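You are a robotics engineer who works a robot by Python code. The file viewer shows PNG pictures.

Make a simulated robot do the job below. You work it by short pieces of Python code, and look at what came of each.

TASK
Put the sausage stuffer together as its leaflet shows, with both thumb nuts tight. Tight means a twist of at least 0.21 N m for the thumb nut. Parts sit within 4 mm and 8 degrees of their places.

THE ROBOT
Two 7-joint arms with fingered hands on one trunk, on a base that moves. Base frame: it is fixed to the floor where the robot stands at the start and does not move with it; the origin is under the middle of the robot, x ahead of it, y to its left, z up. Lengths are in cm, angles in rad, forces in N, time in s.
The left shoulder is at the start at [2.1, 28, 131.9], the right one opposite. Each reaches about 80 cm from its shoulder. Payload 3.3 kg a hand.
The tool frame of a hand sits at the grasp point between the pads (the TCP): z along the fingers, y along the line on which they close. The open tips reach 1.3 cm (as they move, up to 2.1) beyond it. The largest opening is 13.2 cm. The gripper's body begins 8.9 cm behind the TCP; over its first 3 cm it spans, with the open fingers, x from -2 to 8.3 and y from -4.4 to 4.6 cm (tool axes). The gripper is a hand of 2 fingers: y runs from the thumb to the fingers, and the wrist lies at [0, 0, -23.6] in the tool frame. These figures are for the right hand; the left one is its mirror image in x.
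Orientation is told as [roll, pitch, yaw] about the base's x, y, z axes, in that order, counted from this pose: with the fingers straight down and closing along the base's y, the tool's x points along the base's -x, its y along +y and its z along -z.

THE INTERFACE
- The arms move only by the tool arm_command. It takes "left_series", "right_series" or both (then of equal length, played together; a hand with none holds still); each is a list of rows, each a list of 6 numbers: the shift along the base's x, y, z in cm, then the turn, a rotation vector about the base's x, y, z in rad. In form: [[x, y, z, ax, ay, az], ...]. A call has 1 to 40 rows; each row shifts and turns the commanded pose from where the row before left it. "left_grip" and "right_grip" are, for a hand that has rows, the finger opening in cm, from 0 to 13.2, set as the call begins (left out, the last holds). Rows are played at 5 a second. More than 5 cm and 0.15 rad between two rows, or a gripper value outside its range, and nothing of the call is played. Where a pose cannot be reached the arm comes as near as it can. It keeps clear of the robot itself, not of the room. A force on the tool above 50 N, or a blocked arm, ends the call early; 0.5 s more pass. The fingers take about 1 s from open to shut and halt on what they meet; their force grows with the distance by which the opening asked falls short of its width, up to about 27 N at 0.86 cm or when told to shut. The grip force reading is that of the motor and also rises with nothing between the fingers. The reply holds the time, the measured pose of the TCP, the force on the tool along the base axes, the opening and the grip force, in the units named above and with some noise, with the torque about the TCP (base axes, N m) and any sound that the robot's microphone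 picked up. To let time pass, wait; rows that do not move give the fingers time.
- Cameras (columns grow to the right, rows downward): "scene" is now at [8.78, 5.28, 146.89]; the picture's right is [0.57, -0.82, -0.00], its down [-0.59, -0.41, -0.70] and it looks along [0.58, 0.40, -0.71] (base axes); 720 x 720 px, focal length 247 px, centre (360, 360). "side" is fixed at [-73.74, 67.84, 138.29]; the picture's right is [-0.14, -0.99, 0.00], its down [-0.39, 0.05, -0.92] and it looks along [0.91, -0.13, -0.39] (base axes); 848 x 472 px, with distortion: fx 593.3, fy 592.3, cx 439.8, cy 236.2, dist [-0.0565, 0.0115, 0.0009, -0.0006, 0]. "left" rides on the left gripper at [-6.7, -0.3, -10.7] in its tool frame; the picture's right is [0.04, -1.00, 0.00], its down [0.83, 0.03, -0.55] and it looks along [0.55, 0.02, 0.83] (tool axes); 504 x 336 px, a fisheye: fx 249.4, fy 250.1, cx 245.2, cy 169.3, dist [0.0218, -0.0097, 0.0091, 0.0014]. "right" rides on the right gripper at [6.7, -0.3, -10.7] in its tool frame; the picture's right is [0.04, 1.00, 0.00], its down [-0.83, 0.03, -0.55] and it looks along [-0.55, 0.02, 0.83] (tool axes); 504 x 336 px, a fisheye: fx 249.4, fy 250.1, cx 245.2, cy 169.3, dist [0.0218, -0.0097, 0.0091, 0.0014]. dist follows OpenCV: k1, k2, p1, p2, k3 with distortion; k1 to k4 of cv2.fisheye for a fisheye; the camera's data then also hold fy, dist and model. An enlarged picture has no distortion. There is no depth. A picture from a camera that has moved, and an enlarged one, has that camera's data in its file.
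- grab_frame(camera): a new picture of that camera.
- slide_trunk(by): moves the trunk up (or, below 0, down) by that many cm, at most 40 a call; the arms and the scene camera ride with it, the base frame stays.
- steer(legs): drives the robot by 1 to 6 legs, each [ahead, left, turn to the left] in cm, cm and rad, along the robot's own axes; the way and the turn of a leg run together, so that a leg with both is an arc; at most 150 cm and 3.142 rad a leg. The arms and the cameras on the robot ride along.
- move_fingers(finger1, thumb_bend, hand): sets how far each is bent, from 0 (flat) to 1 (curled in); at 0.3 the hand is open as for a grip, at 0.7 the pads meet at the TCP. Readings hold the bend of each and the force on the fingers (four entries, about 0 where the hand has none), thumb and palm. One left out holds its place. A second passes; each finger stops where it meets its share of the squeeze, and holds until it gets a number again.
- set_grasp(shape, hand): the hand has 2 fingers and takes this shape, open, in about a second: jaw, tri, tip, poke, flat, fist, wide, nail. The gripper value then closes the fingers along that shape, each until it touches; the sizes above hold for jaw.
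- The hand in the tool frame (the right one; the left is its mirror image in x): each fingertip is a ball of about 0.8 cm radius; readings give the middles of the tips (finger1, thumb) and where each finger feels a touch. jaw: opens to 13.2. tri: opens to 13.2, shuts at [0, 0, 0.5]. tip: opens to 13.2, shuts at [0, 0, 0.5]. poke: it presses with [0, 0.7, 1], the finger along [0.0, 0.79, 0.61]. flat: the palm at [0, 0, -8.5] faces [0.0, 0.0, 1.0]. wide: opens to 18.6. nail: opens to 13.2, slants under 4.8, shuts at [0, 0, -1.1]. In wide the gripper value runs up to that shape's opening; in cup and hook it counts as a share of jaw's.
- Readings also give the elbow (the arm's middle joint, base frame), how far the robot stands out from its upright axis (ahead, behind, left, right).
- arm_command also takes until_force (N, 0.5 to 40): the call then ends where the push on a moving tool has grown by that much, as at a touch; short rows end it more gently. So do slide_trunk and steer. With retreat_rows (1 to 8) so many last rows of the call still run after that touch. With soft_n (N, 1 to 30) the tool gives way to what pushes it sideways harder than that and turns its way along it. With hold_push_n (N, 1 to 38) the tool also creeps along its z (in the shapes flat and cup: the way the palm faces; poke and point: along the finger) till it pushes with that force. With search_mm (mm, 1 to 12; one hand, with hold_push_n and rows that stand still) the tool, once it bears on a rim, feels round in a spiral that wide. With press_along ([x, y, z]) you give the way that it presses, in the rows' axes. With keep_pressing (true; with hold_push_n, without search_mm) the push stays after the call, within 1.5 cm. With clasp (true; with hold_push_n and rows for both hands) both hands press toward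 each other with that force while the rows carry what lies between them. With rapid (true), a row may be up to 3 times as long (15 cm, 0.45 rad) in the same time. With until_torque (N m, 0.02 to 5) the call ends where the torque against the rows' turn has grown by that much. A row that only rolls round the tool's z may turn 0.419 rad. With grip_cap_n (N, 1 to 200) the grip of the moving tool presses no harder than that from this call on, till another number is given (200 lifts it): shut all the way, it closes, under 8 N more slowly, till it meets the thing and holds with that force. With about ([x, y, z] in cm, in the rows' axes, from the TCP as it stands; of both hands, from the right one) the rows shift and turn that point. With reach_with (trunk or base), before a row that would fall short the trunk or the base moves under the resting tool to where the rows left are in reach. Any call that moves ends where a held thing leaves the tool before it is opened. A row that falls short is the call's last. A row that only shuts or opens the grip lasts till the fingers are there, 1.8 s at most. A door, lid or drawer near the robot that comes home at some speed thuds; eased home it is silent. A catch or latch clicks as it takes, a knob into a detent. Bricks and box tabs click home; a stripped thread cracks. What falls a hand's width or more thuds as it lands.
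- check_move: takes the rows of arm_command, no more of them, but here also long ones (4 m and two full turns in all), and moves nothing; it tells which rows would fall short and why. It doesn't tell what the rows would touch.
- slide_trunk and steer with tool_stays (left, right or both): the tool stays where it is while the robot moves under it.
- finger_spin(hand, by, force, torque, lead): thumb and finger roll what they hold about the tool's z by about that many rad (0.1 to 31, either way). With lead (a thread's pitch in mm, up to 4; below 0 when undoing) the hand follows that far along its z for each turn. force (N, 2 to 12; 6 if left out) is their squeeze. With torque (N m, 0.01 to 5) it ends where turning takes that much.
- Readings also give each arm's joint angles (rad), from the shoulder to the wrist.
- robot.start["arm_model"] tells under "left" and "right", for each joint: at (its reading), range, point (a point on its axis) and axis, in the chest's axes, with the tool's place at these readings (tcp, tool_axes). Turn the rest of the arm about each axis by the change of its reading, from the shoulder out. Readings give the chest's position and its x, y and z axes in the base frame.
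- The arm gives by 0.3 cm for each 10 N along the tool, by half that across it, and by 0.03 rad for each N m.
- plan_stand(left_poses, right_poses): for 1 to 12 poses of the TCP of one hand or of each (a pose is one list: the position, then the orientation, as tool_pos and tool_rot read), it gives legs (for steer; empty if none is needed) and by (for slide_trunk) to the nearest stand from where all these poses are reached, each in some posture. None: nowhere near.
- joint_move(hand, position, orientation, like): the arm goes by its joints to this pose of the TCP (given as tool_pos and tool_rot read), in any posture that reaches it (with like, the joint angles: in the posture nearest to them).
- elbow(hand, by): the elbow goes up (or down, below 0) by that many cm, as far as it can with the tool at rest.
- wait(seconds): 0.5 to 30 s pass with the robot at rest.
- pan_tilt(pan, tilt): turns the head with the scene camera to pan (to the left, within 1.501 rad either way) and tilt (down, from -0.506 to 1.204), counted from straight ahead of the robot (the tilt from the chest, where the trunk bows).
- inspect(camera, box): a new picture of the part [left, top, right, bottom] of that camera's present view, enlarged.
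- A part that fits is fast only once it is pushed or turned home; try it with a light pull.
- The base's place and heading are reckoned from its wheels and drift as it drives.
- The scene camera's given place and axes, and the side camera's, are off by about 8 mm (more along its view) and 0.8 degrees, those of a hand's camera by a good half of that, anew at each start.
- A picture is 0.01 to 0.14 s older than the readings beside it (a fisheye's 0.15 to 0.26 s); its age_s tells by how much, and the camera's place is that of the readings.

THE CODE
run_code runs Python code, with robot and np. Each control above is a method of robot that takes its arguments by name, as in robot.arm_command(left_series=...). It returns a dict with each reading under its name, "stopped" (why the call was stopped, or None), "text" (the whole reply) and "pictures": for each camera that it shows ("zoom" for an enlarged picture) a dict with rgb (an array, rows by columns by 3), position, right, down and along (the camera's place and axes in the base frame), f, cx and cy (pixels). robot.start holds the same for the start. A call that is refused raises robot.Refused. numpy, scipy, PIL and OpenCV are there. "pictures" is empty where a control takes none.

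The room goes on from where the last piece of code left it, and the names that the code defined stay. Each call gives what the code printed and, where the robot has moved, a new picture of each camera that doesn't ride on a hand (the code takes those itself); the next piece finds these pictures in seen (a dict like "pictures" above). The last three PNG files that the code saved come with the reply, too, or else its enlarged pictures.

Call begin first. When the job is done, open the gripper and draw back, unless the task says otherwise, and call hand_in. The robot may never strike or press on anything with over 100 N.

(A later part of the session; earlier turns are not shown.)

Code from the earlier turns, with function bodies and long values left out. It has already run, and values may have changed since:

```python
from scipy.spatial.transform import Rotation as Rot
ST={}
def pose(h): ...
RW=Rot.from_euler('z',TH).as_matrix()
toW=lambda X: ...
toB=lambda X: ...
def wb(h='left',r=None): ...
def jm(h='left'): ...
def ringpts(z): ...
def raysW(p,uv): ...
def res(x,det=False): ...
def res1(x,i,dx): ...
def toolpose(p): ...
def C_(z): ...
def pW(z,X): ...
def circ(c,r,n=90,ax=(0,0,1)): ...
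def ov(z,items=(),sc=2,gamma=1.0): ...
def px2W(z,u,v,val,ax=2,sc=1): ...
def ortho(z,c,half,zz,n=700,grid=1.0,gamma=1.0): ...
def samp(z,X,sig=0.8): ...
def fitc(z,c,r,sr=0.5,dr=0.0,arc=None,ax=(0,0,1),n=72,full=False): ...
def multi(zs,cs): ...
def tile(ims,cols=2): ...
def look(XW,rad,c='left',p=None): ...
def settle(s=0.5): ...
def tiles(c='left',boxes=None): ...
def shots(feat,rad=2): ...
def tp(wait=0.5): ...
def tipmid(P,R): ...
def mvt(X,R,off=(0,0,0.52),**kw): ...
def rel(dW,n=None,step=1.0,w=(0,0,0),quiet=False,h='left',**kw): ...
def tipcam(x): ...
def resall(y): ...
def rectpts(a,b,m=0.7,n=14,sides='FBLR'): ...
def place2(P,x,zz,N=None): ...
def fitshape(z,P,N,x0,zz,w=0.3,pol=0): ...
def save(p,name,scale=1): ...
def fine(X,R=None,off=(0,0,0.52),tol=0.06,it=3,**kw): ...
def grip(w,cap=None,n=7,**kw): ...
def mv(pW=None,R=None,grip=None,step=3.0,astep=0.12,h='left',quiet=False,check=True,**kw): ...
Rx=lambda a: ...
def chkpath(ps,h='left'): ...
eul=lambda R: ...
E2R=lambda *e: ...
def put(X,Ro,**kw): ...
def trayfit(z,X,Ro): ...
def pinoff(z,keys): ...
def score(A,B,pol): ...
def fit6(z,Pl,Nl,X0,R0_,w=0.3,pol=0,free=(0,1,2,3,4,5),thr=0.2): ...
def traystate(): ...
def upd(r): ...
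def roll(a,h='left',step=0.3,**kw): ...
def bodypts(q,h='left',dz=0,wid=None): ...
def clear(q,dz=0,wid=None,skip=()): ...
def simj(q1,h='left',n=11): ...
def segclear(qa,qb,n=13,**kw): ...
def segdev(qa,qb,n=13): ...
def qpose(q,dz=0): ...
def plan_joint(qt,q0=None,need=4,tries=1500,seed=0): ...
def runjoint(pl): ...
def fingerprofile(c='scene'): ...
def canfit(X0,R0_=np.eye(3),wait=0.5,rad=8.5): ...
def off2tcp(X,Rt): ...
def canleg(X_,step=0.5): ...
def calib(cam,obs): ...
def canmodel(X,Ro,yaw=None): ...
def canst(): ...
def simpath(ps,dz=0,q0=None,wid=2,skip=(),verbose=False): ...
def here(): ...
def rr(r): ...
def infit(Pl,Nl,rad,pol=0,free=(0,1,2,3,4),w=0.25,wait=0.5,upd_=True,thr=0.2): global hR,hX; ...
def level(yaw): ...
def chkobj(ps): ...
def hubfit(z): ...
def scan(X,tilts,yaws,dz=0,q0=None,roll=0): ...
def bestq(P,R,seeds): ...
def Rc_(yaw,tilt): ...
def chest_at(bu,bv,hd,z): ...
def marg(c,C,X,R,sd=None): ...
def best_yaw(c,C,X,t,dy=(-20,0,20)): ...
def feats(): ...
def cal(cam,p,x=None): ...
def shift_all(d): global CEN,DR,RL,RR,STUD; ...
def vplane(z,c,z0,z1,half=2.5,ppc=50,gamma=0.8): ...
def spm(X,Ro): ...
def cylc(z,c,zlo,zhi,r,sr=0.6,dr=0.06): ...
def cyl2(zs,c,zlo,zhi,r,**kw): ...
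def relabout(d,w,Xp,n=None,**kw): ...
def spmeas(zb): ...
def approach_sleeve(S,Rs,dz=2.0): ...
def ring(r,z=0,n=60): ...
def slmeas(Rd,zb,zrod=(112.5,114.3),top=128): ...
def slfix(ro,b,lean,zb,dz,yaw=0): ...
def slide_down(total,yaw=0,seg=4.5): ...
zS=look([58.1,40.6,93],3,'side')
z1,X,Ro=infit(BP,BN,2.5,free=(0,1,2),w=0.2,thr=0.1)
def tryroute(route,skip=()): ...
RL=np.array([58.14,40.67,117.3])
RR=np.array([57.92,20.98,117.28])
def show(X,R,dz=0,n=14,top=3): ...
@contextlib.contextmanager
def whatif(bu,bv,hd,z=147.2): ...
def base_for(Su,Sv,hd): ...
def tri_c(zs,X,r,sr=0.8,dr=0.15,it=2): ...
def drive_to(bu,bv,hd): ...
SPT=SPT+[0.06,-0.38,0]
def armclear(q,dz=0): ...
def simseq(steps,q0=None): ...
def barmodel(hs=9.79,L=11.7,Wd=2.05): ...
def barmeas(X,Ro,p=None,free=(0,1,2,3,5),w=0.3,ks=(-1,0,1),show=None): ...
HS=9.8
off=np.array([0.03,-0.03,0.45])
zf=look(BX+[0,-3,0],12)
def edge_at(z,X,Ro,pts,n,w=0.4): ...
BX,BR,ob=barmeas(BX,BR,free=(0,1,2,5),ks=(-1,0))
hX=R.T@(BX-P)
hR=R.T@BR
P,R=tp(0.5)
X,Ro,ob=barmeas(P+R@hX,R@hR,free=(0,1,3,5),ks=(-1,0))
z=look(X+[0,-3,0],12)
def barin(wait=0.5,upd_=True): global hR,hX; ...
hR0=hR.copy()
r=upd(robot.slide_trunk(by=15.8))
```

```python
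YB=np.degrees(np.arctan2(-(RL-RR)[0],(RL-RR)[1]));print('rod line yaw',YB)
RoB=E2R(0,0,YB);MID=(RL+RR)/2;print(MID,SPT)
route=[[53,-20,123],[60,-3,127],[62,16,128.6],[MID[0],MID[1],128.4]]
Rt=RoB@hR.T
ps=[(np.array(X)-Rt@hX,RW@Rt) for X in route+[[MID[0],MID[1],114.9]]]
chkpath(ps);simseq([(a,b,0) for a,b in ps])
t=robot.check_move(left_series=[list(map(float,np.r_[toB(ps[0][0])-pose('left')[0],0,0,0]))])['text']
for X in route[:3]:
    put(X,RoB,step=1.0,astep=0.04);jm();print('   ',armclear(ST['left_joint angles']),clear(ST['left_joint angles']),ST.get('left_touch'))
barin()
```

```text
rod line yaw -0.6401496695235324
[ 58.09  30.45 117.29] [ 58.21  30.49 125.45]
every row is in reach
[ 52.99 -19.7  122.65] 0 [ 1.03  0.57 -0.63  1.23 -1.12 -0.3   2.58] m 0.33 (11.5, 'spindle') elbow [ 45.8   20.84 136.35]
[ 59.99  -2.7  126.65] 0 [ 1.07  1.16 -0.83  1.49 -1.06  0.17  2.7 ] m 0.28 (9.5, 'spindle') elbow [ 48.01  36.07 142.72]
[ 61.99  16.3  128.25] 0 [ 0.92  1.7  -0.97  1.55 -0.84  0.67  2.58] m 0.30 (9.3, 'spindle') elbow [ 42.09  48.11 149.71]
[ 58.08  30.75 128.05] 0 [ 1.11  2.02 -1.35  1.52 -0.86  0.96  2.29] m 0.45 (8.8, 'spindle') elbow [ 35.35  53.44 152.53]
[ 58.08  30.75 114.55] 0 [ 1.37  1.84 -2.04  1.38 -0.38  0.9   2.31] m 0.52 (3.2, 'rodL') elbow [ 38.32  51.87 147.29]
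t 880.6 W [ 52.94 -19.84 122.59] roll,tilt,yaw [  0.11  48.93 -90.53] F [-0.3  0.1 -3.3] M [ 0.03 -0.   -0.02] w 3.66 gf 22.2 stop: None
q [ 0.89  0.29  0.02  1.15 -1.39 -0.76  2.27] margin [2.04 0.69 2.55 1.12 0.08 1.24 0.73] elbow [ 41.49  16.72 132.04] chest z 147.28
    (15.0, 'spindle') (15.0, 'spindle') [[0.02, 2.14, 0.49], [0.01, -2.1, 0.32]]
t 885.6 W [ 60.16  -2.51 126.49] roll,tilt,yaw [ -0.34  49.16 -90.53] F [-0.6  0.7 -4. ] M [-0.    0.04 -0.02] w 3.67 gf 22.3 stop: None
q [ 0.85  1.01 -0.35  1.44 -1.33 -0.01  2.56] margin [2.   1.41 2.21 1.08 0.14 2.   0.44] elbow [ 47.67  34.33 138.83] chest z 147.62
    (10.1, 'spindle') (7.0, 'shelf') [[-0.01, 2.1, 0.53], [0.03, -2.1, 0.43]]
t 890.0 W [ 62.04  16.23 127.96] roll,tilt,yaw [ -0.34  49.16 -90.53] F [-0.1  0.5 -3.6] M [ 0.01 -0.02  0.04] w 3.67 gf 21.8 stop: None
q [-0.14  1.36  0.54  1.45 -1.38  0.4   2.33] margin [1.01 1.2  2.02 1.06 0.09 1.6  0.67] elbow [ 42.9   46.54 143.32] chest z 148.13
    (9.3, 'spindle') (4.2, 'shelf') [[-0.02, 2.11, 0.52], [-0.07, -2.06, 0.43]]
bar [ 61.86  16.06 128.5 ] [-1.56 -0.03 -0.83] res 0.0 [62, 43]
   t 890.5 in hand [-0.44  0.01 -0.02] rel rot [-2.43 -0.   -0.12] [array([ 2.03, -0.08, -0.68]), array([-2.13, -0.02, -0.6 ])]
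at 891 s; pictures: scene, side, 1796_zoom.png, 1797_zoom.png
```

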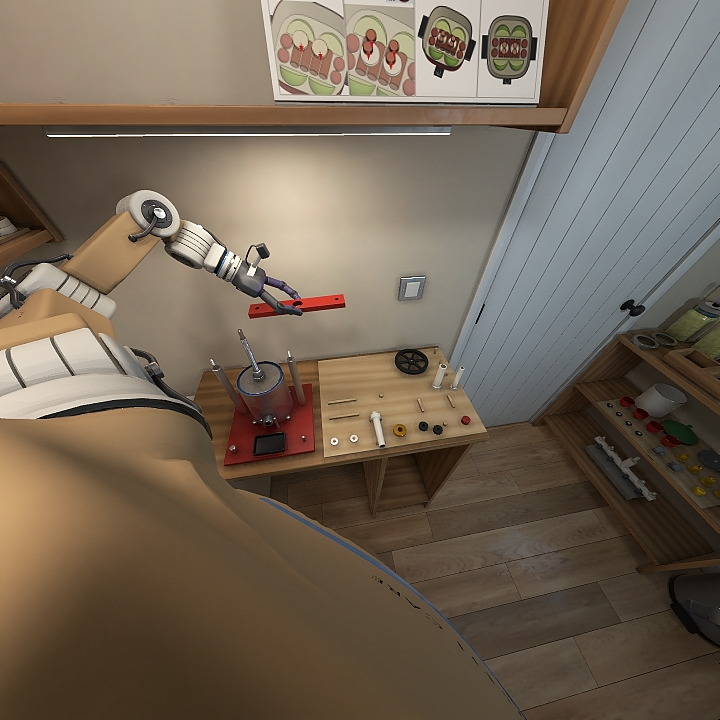

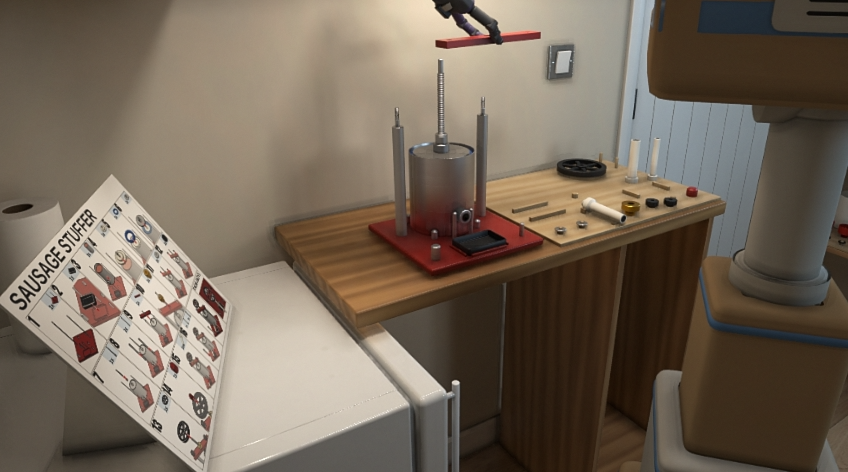

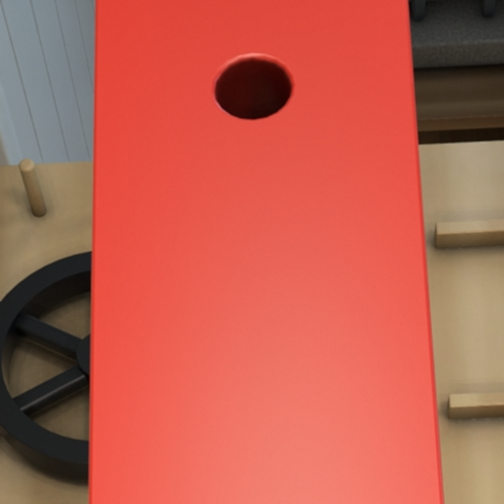

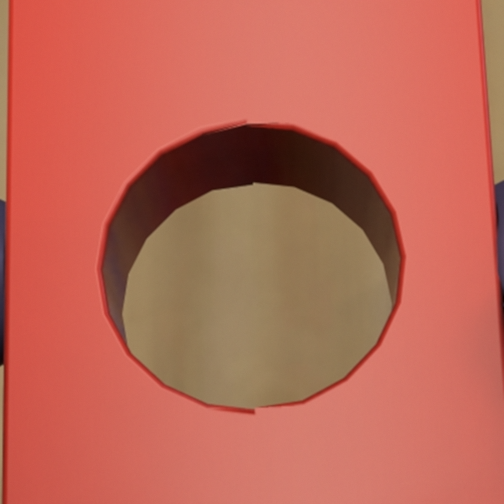

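```python
upd(robot.elbow(hand='left',by=6));jm();wb();print(clear(ST['left_joint angles']))
barin()
Rt=RoB@hR.T
ps=[(np.array(X)-Rt@hX,RW@Rt) for X in [route[3],[MID[0],MID[1],120],[MID[0],MID[1],114.9]]]
chkpath(ps);simseq([(a,b,0) for a,b in ps])
put(route[3],RoB,step=0.9,astep=0.03);jm()
X,Ro=barin()
zS=look(X-[0,0,4],13,'side');z1=look(X,3)
save(ov(zS,[X+Ro@np.array(c) for c in [[-2.1,11.75,0],[-2.1,-11.75,0],[-2.1,11.75,-1.4],[-2.1,-11.75,-1.4],[2.1,11.75,0]]],sc=2),'a.png');save(ov(z1,[circ(X,1.25),circ(SPT,0.5)],sc=1.5),'b.png')
```

```text
q [-1.01  1.46  1.16  1.53 -1.09  0.55  2.46] margin [0.14 1.1  1.41 0.98 0.38 1.45 0.54] elbow [ 42.22  48.05 147.13] chest z 148.2
t 892.2 W [ 61.7   16.07 128.39] roll,tilt,yaw [ -0.34  49.16 -90.53] F [-0.2 -0.2 -3.5] M [ 0.02 -0.04 -0.02] w 3.67 gf 22.6 stop: None
(4.1, 'shelf')
bar [ 61.87  16.08 128.54] [-1.81 -0.03 -0.84] res 0.0 [62, 37]
   t 892.7 in hand [-0.42  0.02 -0.04] rel rot [-2.67 -0.   -0.13] [array([ 2.02, -0.13, -0.65]), array([-2.14, -0.03, -0.59])]
left hand would fall short: row 1 (row 1: joint 1, 5 at its end (1 is at the shoulder); short by 3.5 cm and 0.017 rad; another posture of the arm reaches the last pose; with reach_with the robot looks for a place from which the rows are in reach)
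[ 58.07  30.7  128.06] 0 [-1.15  1.23  1.56  1.36 -1.47  0.6   1.97] X (8.9, 'spindle') elbow [ 37.57  52.7  145.39]
[ 58.07  30.7  119.66] 0 [-0.95  1.19  1.09  1.28 -1.4   0.56  1.85] X (7.4, 'spindle') elbow [ 37.42  52.22 142.32]
[ 58.07  30.7  114.56] 0 [-0.88  1.2   0.82  1.21 -1.22  0.63  1.82] m 0.10 (3.5, 'rodL') elbow [ 37.84  51.6  141.29]
Traceback (most recent call last):
  File "code154", line 6, in <module>
    put(route[3],RoB,step=0.9,astep=0.03);jm()
    ~~~^^^^^^^^^^^^^^^^^^^^^^^^^^^^^^^^^^
  File "code48", line 23, in put
    Rt=np.array(Ro)@hR.T;return mv(np.array(X,float)-Rt@hX,RW@Rt,**kw)
                                ~~^^^^^^^^^^^^^^^^^^^^^^^^^^^^^^^^^^^^
  File "code42", line 6, in mv
    if 'every row is in reach' not in t: raise Short(t.split('\n')[0])
                                         ^^^^^^^^^^^^^^^^^^^^^^^^^^^^^
Short: left hand would fall short: row 14, 15, 16, 17 (row 14: joint 1, 5 at its end (1 is at the shoulder); short by 0.9 cm and 0.0 rad; another posture of the arm reaches the last pose; with reach_with the robot looks for a place from which the rows are in reach)
at 893 s; pictures: scene, side, 1803_zoom.png, 1804_zoom.png
```

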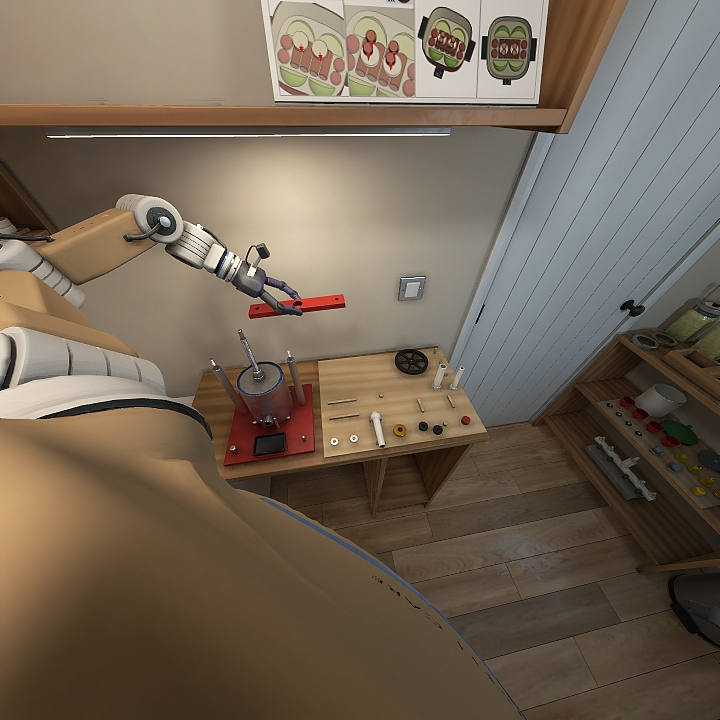

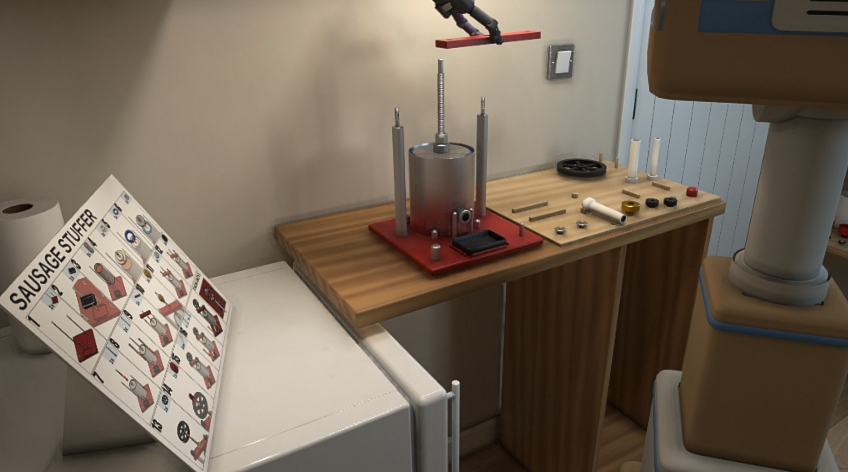

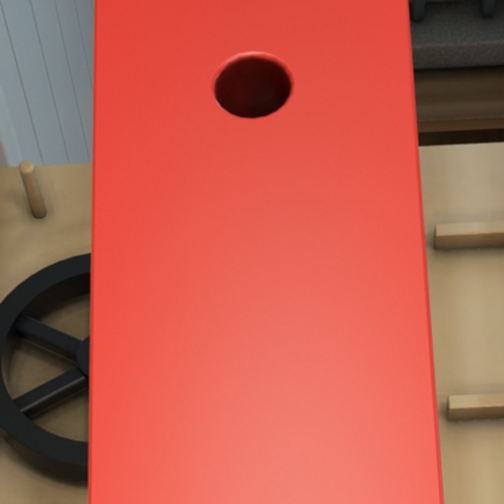

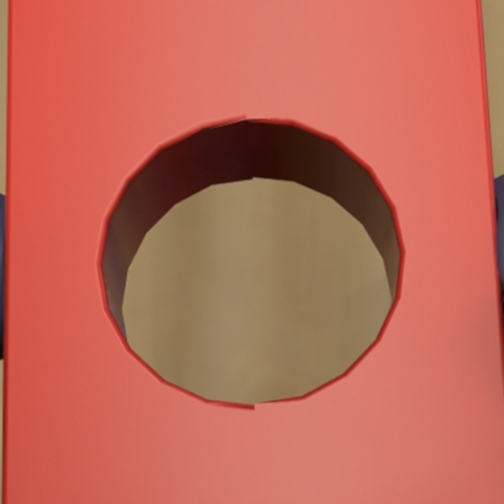

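```python
upd(robot.elbow(hand='left',by=-3.5));jm()
Rt=RoB@hR.T
ps=[(np.array(X)-Rt@hX,RW@Rt) for X in [[61,5,127.5],[60,-4,127]]]
chkpath(ps)
put([61,5,127.5],RoB,step=0.9,astep=0.03);jm();print(armclear(ST['left_joint angles']))
put([60,-4,127],RoB,step=0.9,astep=0.03);jm();print(armclear(ST['left_joint angles']))
barin()
```

```text
q [-0.22  1.38  0.58  1.46 -1.34  0.43  2.35] margin [0.94 1.18 1.98 1.05 0.13 1.58 0.65] elbow [ 42.87  47.24 143.82] chest z 148.23
every row is in reach
t 897.3 W [ 61.28   5.29 126.98] roll,tilt,yaw [ -0.46  47.61 -90.53] F [-0.7 -0.7 -3.5] M [-0.02  0.02  0.  ] w 3.62 gf 22.0 stop: None
q [-0.57  1.83  0.3   1.65 -0.44  0.5   2.95] margin [0.58 0.73 2.26 0.86 1.03 1.51 0.05] elbow [ 45.72  42.24 152.97] chest z 147.34
(13.8, 'spindle')
Traceback (most recent call last):
  File "code155", line 6, in <module>
    put([60,-4,127],RoB,step=0.9,astep=0.03);jm();print(armclear(ST['left_joint angles']))
    ~~~^^^^^^^^^^^^^^^^^^^^^^^^^^^^^^^^^^^^^
  File "code48", line 23, in put
    Rt=np.array(Ro)@hR.T;return mv(np.array(X,float)-Rt@hX,RW@Rt,**kw)
                                ~~^^^^^^^^^^^^^^^^^^^^^^^^^^^^^^^^^^^^
  File "code42", line 6, in mv
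    if 'every row is in reach' not in t: raise Short(t.split('\n')[0])
                                         ^^^^^^^^^^^^^^^^^^^^^^^^^^^^^
Short: left hand would fall short: row 11 (row 11: joint 1, 7 at its end (1 is at the shoulder); short by 1.1 cm and 0.017 rad; another posture of the arm reaches the last pose; with reach_with the robot looks for a place from which the rows are in reach)
at 897 s; pictures: scene, side
```

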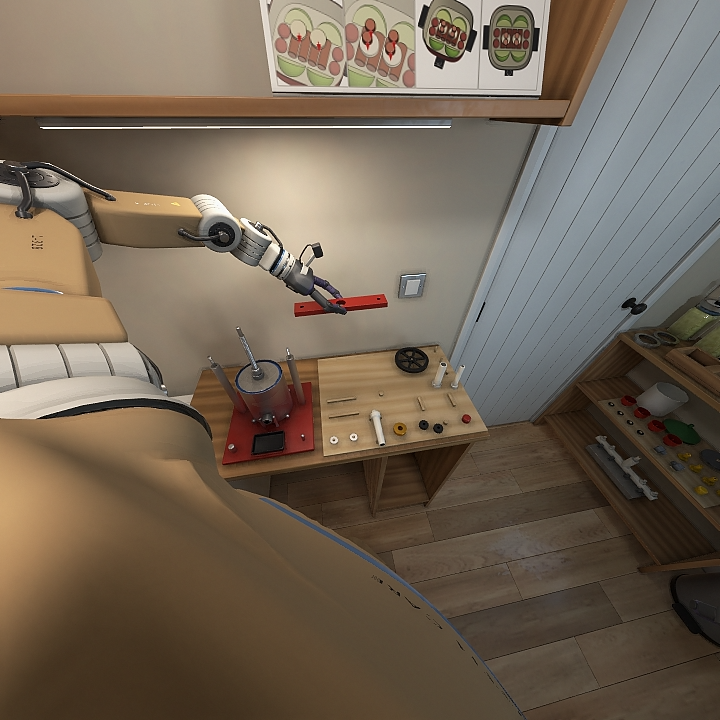

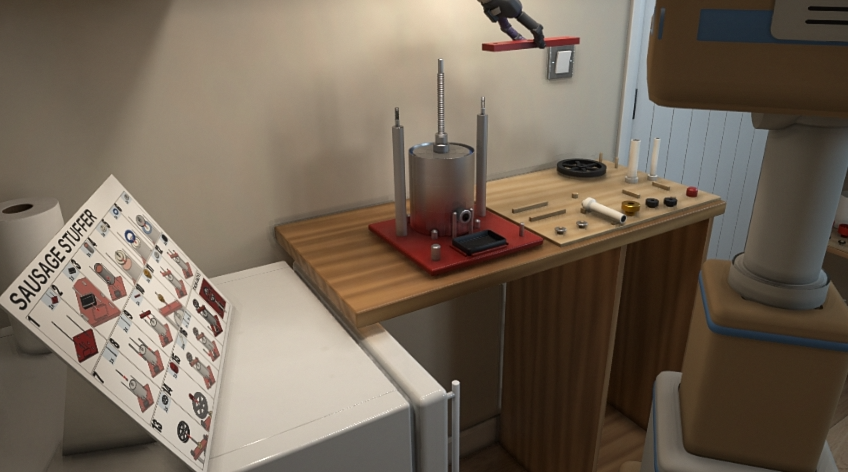

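```python
barin()
Rt=RoB@hR.T
ps=[(np.array(X)-Rt@hX,RW@Rt) for X in [[61,16,128.4],route[3],[MID[0],MID[1],120],[MID[0],MID[1],114.9]]]
chkpath(ps);simseq([(a,b,0) for a,b in ps])
put([61,16,128.4],RoB,step=0.9,astep=0.03);jm();print(clear(ST['left_joint angles']))
put(route[3],RoB,step=0.9,astep=0.03);jm();print(clear(ST['left_joint angles']))
X,Ro=barin()
zS=look(X-[0,0,4],13,'side');z1=look(X,3)
save(ov(zS,[X+Ro@np.array(c) for c in [[-2.1,11.75,0],[-2.1,-11.75,0],[-2.1,11.75,-1.4],[-2.1,-11.75,-1.4],[2.1,11.75,0]]],sc=2),'a.png');save(ov(z1,[circ(X,1.25),circ(SPT,0.5)],sc=1.5),'b.png')
```

```text
bar [ 61.31   5.1  127.19] [-0.67  0.06 -0.9 ] res 0.0 [62, 46]
   t 897.8 in hand [-0.42  0.03 -0.05] rel rot [-3.06 -0.   -0.13] [array([ 2.04, -0.15, -0.65]), array([-2.12, -0.05, -0.58])]
every row is in reach
[ 60.97  16.25 128.06] 0 [-0.63  1.45  0.89  1.53 -1.23  0.48  2.44] m 0.16 (9.3, 'spindle') elbow [ 42.62  47.57 145.38]
[ 58.06  30.69 128.06] 0 [-1.15  1.24  1.63  1.35 -1.47  0.59  1.97] X (8.9, 'spindle') elbow [ 37.59  52.42 144.85]
[ 58.06  30.69 119.66] 0 [-0.96  1.2   1.13  1.28 -1.43  0.56  1.85] X (7.4, 'spindle') elbow [ 37.43  51.99 141.8 ]
[ 58.06  30.69 114.56] 0 [-0.89  1.2   0.87  1.21 -1.25  0.61  1.82] m 0.06 (3.6, 'rodL') elbow [ 37.73  51.47 140.74]
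t 900.7 W [ 60.76  16.28 127.89] roll,tilt,yaw [ -0.29  46.81 -90.01] F [-0.2 -0.  -3.7] M [ 0.01 -0.04 -0.01] w 3.61 gf 22.6 stop: None
q [-0.17  1.35  0.63  1.53 -1.44  0.35  2.39] margin [0.98 1.22 1.93 0.98 0.03 1.66 0.61] elbow [ 42.73  47.4  142.38] chest z 147.5
(3.6, 'shelf')
Traceback (most recent call last):
  File "code156", line 6, in <module>
    put(route[3],RoB,step=0.9,astep=0.03);jm();print(clear(ST['left_joint angles']))
    ~~~^^^^^^^^^^^^^^^^^^^^^^^^^^^^^^^^^^
  File "code48", line 23, in put
    Rt=np.array(Ro)@hR.T;return mv(np.array(X,float)-Rt@hX,RW@Rt,**kw)
                                ~~^^^^^^^^^^^^^^^^^^^^^^^^^^^^^^^^^^^^
  File "code42", line 6, in mv
    if 'every row is in reach' not in t: raise Short(t.split('\n')[0])
                                         ^^^^^^^^^^^^^^^^^^^^^^^^^^^^^
Short: left hand would fall short: row 13, 14, 15, 16, 17 (row 13: joint 1, 5 at its end (1 is at the shoulder); short by 0.8 cm and 0.0 rad; another posture of the arm reaches the last pose; with reach_with the robot looks for a place from which the rows are in reach)
at 901 s; pictures: scene, side, 1817_zoom.png, 1818_zoom.png
```

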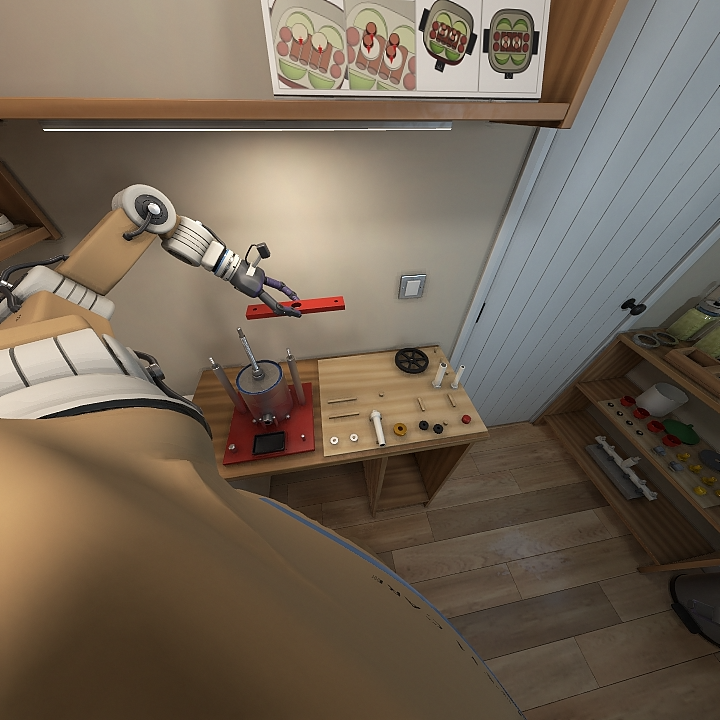

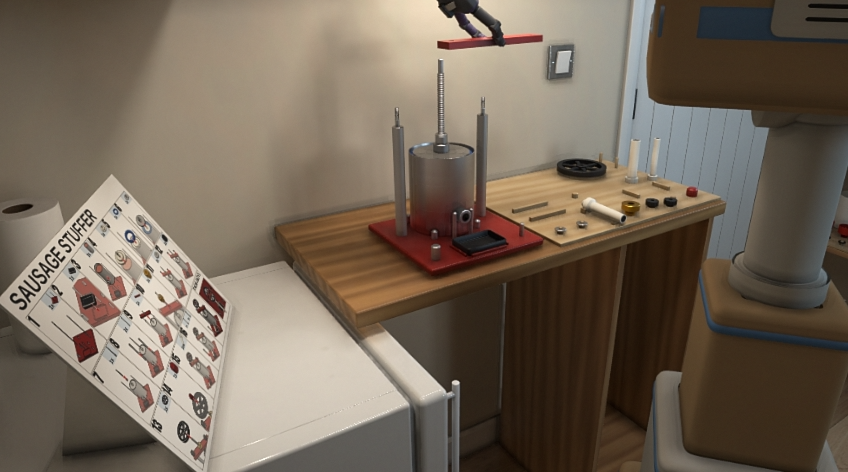

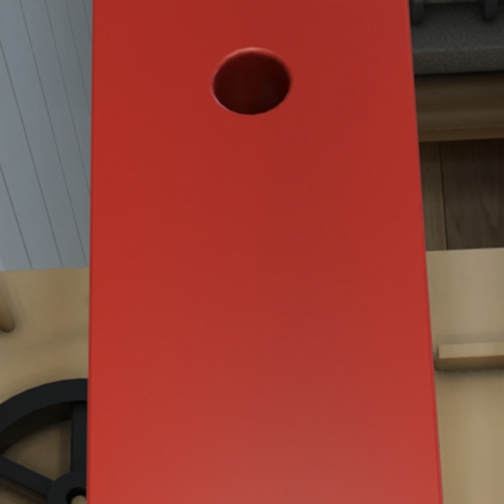

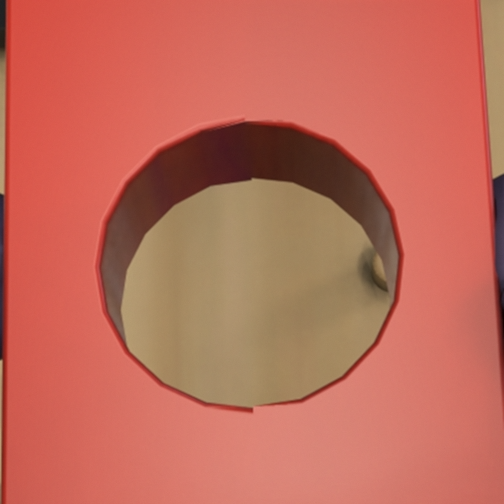

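```python
def chkrows(ps,step=1.0,astep=0.04):
    p,Rc=pose('left');rows=[]
    for X,Rn in ps:
        d=toB(X)-p;w=Rot.from_matrix(Rn@Rc.T).as_rotvec();n=max(1,int(np.ceil(np.linalg.norm(d)/step)),int(np.ceil(np.linalg.norm(w)/astep)))
        rows+=[list(map(float,np.r_[d,w]/n))]*n;p=toB(X);Rc=Rn
    t=robot.check_move(left_series=rows[:40])['text'].split('\n')[0];print(len(rows),'rows:',t);return 'every row' in t
put([61,6,127.8],RoB,step=0.9,astep=0.03);jm()
upd(robot.elbow(hand='left',by=7));jm();print(clear(ST['left_joint angles']))
X,Ro=barin()
Rt=RoB@hR.T
chkrows([(np.array(X)-Rt@hX,RW@Rt) for X in [[60,16,128.4],route[3],[MID[0],MID[1],114.9]]],step=1.05)
```

```text
t 903.6 W [ 61.13   6.33 127.49] roll,tilt,yaw [  0.06  46.58 -90.76] F [-0.2  0.3 -3.6] M [-0.01  0.01 -0.01] w 3.6 gf 22.0 stop: None
q [-0.53  1.78  0.35  1.66 -0.57  0.49  2.89] margin [0.62 0.78 2.21 0.86 0.9  1.52 0.11] elbow [ 45.34  43.17 152.51] chest z 147.51
q [-0.42  1.89  0.08  1.68 -0.35  0.52  3.  ] margin [0.73 0.68 2.48 0.84 1.12 1.49 0.01] elbow [ 45.24  42.03 155.34] chest z 147.52
(5.1, 'shelf')
bar [ 61.14   6.16 127.91] [-0.37 -0.31 -0.94] res 0.0 [62, 43]
   t 905.1 in hand [-0.4   0.04 -0.06] rel rot [-3.77 -0.   -0.16] [array([ 2.18, -0.14, -0.69]), array([-2.11, -0.08, -0.6 ])]
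37 rows: every row is in reach
at 905 s; pictures: scene, side, 1830_zoom.png, 1831_zoom.png
```

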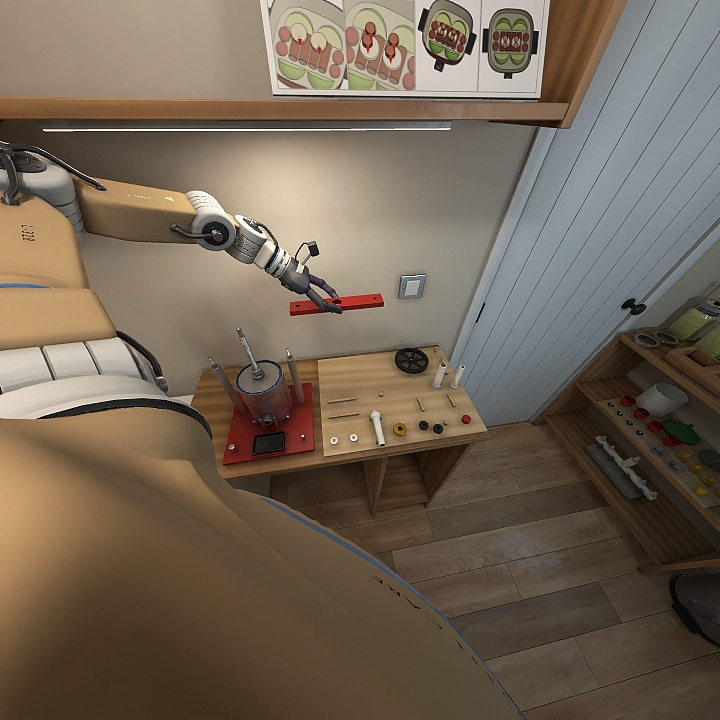

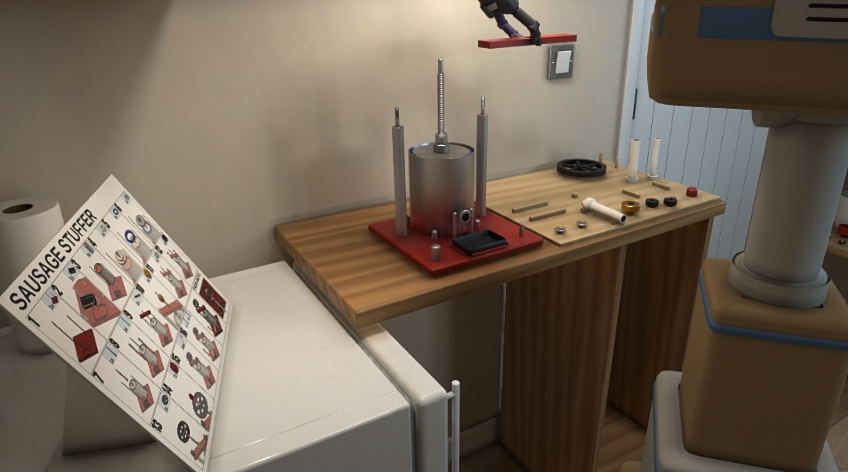

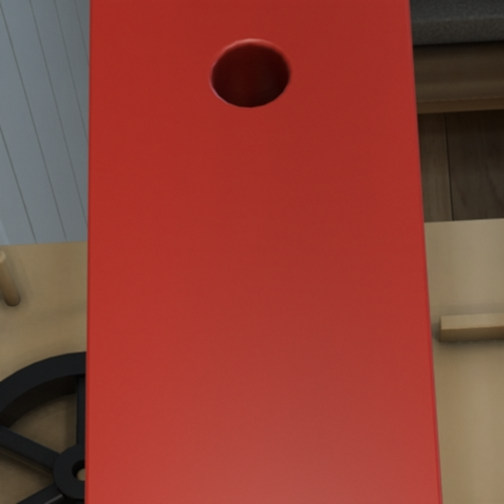

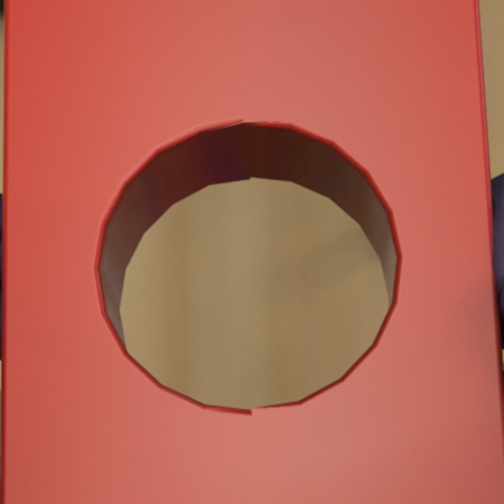

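```python
for X in [[60.6,9.5,128.1],[60.2,13,128.4],[60,16.5,128.4],[59.5,21,128.4],route[3]]:
    put(X,RoB,step=0.9,astep=0.03,quiet=True);jm()
    el=toW(ST['left_elbow'])
    if el[2]<153.5 and X[1]<22:
        upd(robot.elbow(hand='left',by=float(155.5-el[2])));jm()
    print(clear(ST['left_joint angles']))
X,Ro=barin()
zS=look(X-[0,0,4],13,'side');z1=look(X,3)
def barc(X,Ro): return [X+Ro@np.array(c) for c in [[-2.1,11.75,0],[-2.1,-11.75,0],[-2.1,11.75,-1.4],[-2.1,-11.75,-1.4],[2.1,11.75,0]]]
save(ov(zS,barc(X,Ro),sc=2),'a.png');save(ov(z1,[circ(X,1.25),circ(SPT,0.5)],sc=1.5),'b.png')
```

```text
q [-0.04  1.71 -0.07  1.7  -0.67  0.49  2.82] margin [1.11 0.85 2.5  0.81 0.79 1.51 0.18] elbow [ 44.07  45.81 151.31] chest z 147.48
q [-0.11  1.89 -0.24  1.73 -0.33  0.55  2.97] margin [1.04 0.68 2.32 0.79 1.13 1.46 0.03] elbow [ 43.75  44.25 155.64] chest z 147.48
(4.9, 'shelf')
q [ 0.18  1.89 -0.53  1.75 -0.38  0.59  2.9 ] margin [1.33 0.68 2.04 0.76 1.09 1.42 0.1 ] elbow [ 42.19  47.17 155.84] chest z 147.7
(4.6, 'shelf')
q [ 0.32  1.95 -0.76  1.75 -0.29  0.68  2.87] margin [1.47 0.61 1.81 0.77 1.17 1.33 0.13] elbow [ 40.45  47.9  156.93] chest z 147.7
(4.7, 'shelf')
q [ 0.43  2.02 -0.97  1.73 -0.22  0.77  2.83] margin [1.59 0.54 1.6  0.78 1.25 1.23 0.17] elbow [ 38.66  49.08 157.99] chest z 147.7
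(4.9, 'shelf')
q [ 0.59  2.14 -1.31  1.65 -0.11  0.98  2.7 ] margin [1.74 0.43 1.26 0.87 1.35 1.02 0.3 ] elbow [ 35.69  51.14 159.3 ] chest z 147.63
(1.7, 'spindle')
bar [ 57.98  30.52 128.42] [-0.58  0.04 -0.92] res 0.0 [62, 44]
   t 914.7 in hand [-0.39  0.05 -0.07] rel rot [-4.49 -0.01 -0.2 ] [array([ 2.15, -0.16, -0.65]), array([-2.07, -0.06, -0.59])]
at 915 s; pictures: scene, side, a.png, b.png
```

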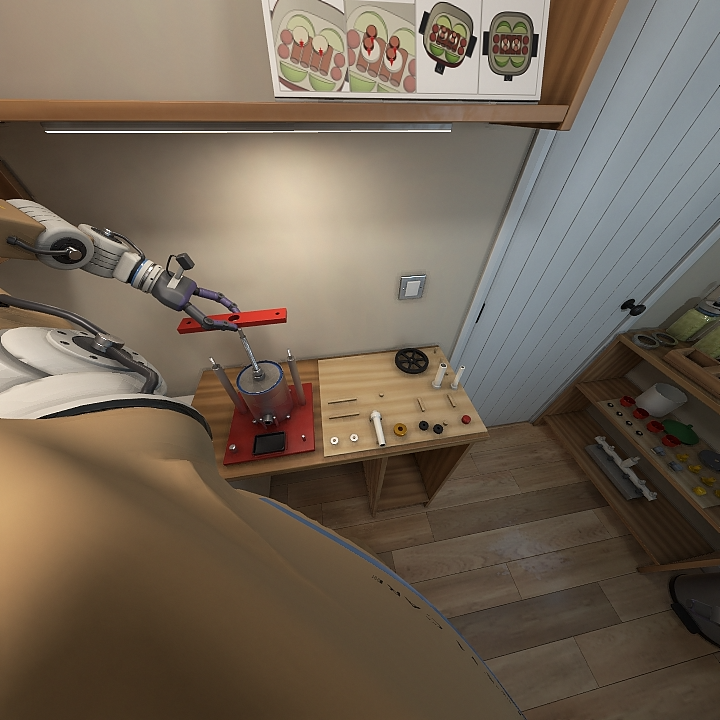

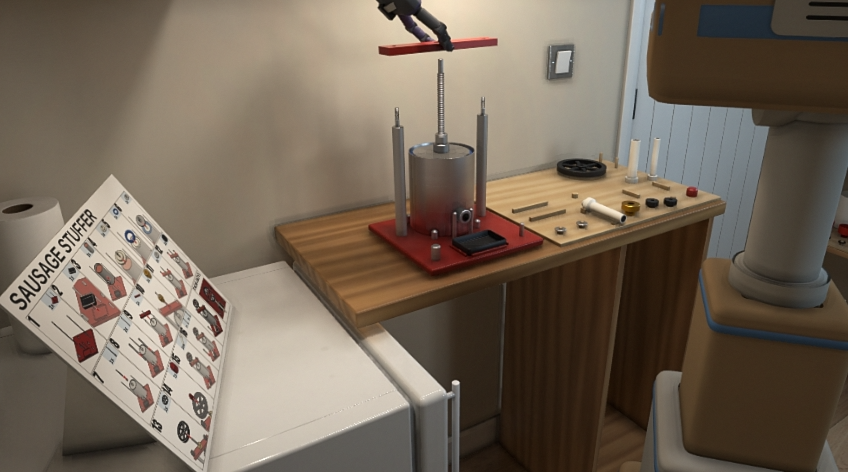

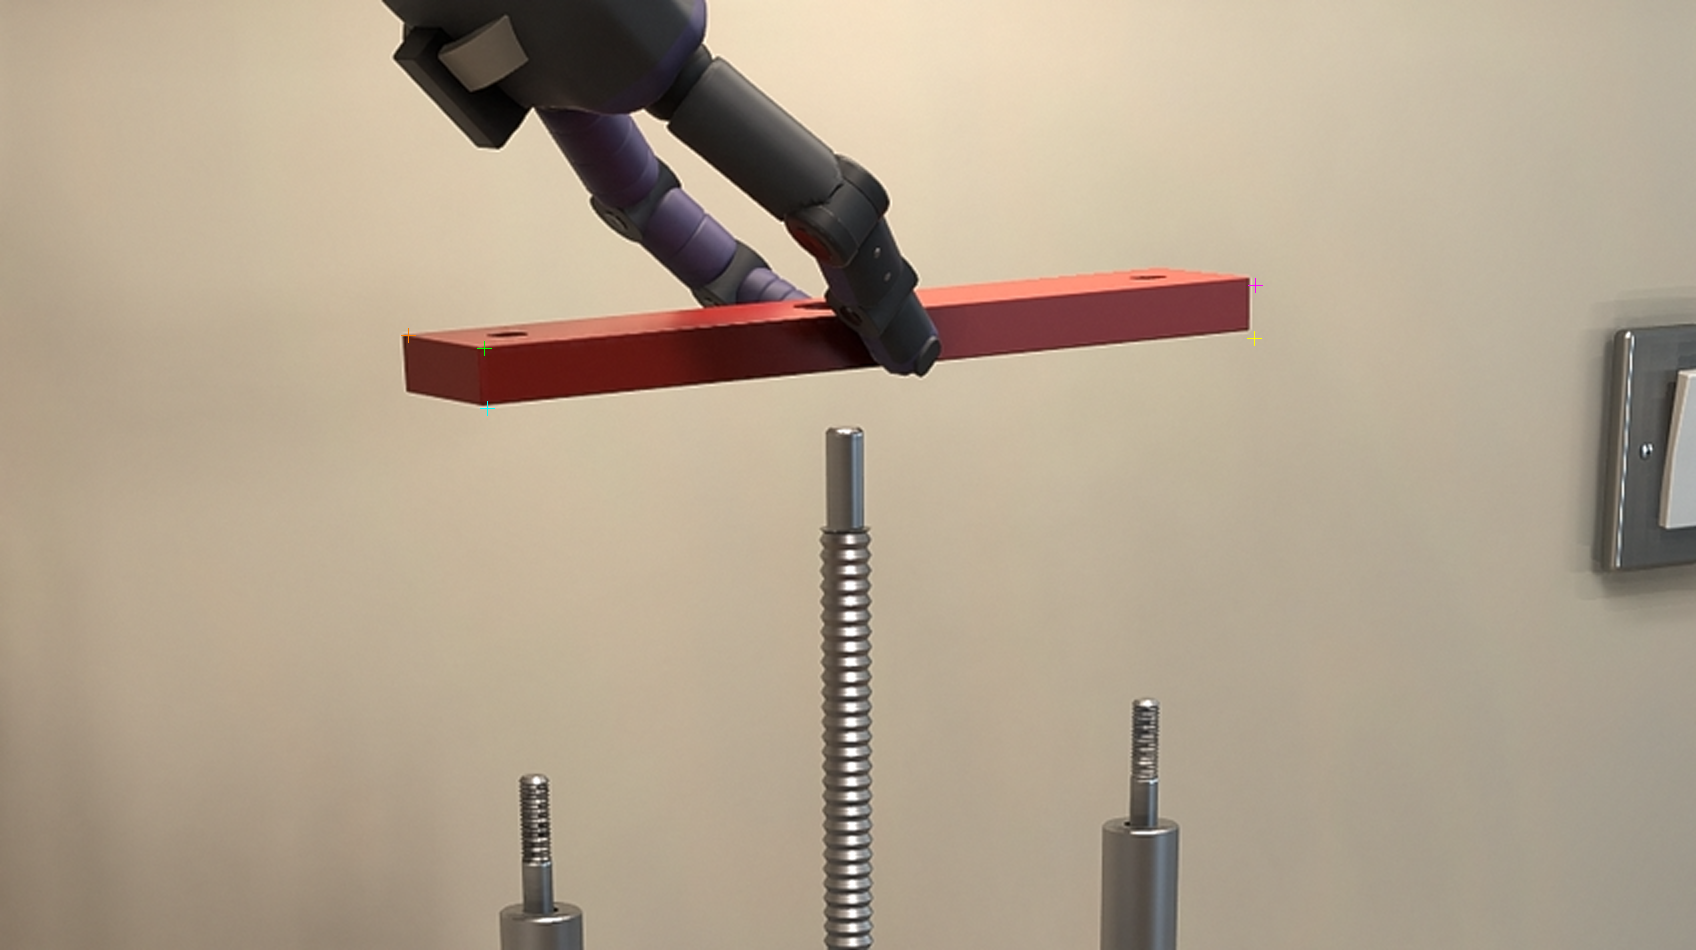

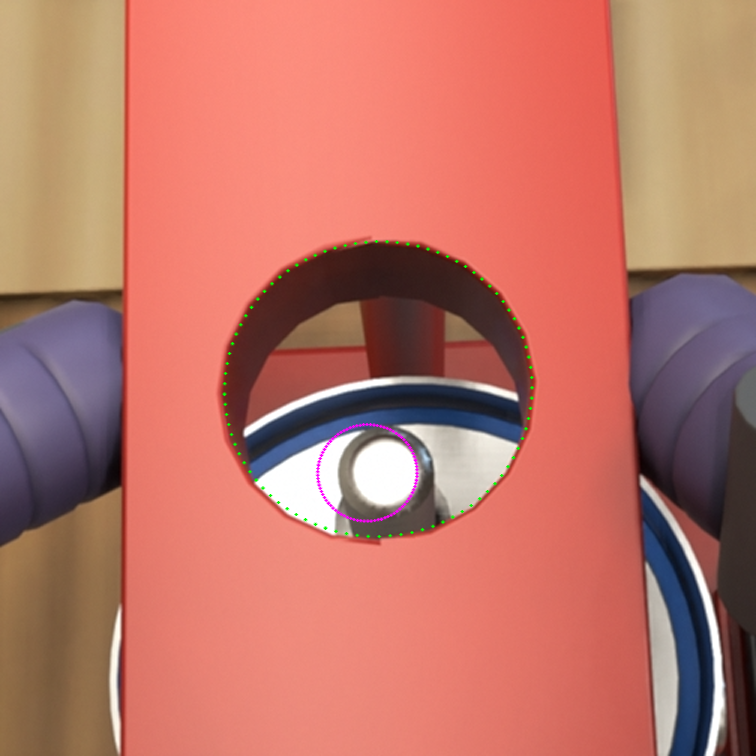

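```python
upd(robot.pan_tilt(pan=1.15,tilt=0.7))
r=relabout([0.05,0,-3.5],np.radians([0.9,0,0.3]),X,n=12,until_force=2.5);rr(r)
if not r['stopped']: r=rel([0,0,-5.6],step=0.4,until_force=2.5);rr(r)
jm()
X,Ro=barin()
zS=look(X-[0,0,2],12,'side');zC=look(X-[0,0,2],14,'scene');z1=look(X,14)
save(ov(zS,barc(X,Ro),sc=2),'a.png');save(ov(zC,barc(X,Ro)+[circ(X+Ro[:,1]*HS,0.49),circ(X-Ro[:,1]*HS,0.49)],sc=2),'b.png');save(ov(z1,[circ(X,1.25),circ(SPT,0.5)],sc=2),'c.png')
```

```text
t 918.7 W [ 58.1   30.5  124.59] roll,tilt,yaw [ -0.34  45.95 -90.3 ] F [ 0.5 -0.6 -3.2] M [ 0.01  0.02 -0.02] w 3.6 gf 22.2 stop: None
t 922.1 W [ 57.98  30.6  118.84] roll,tilt,yaw [ -0.29  45.84 -90.24] F [-0.1  0.2 -3.9] M [ 0.    0.03 -0.05] w 3.6 gf 22.3 stop: None
q [ 0.65  1.94 -1.53  1.56 -0.02  0.86  2.61] margin [1.8  0.62 1.04 0.95 1.44 1.14 0.39] elbow [ 38.46  50.98 154.03] chest z 147.63
bar [ 58.15  30.59 119.15] [-0.51 -0.03 -0.65] res 0.0 [64, 30]
   t 922.6 in hand [-0.39  0.06 -0.07] rel rot [-4.79 -0.01 -0.24] [array([ 2.09, -0.13, -0.67]), array([-2.05, -0.06, -0.7 ])]
at 923 s; pictures: scene, side, a.png, b.png, c.png
```

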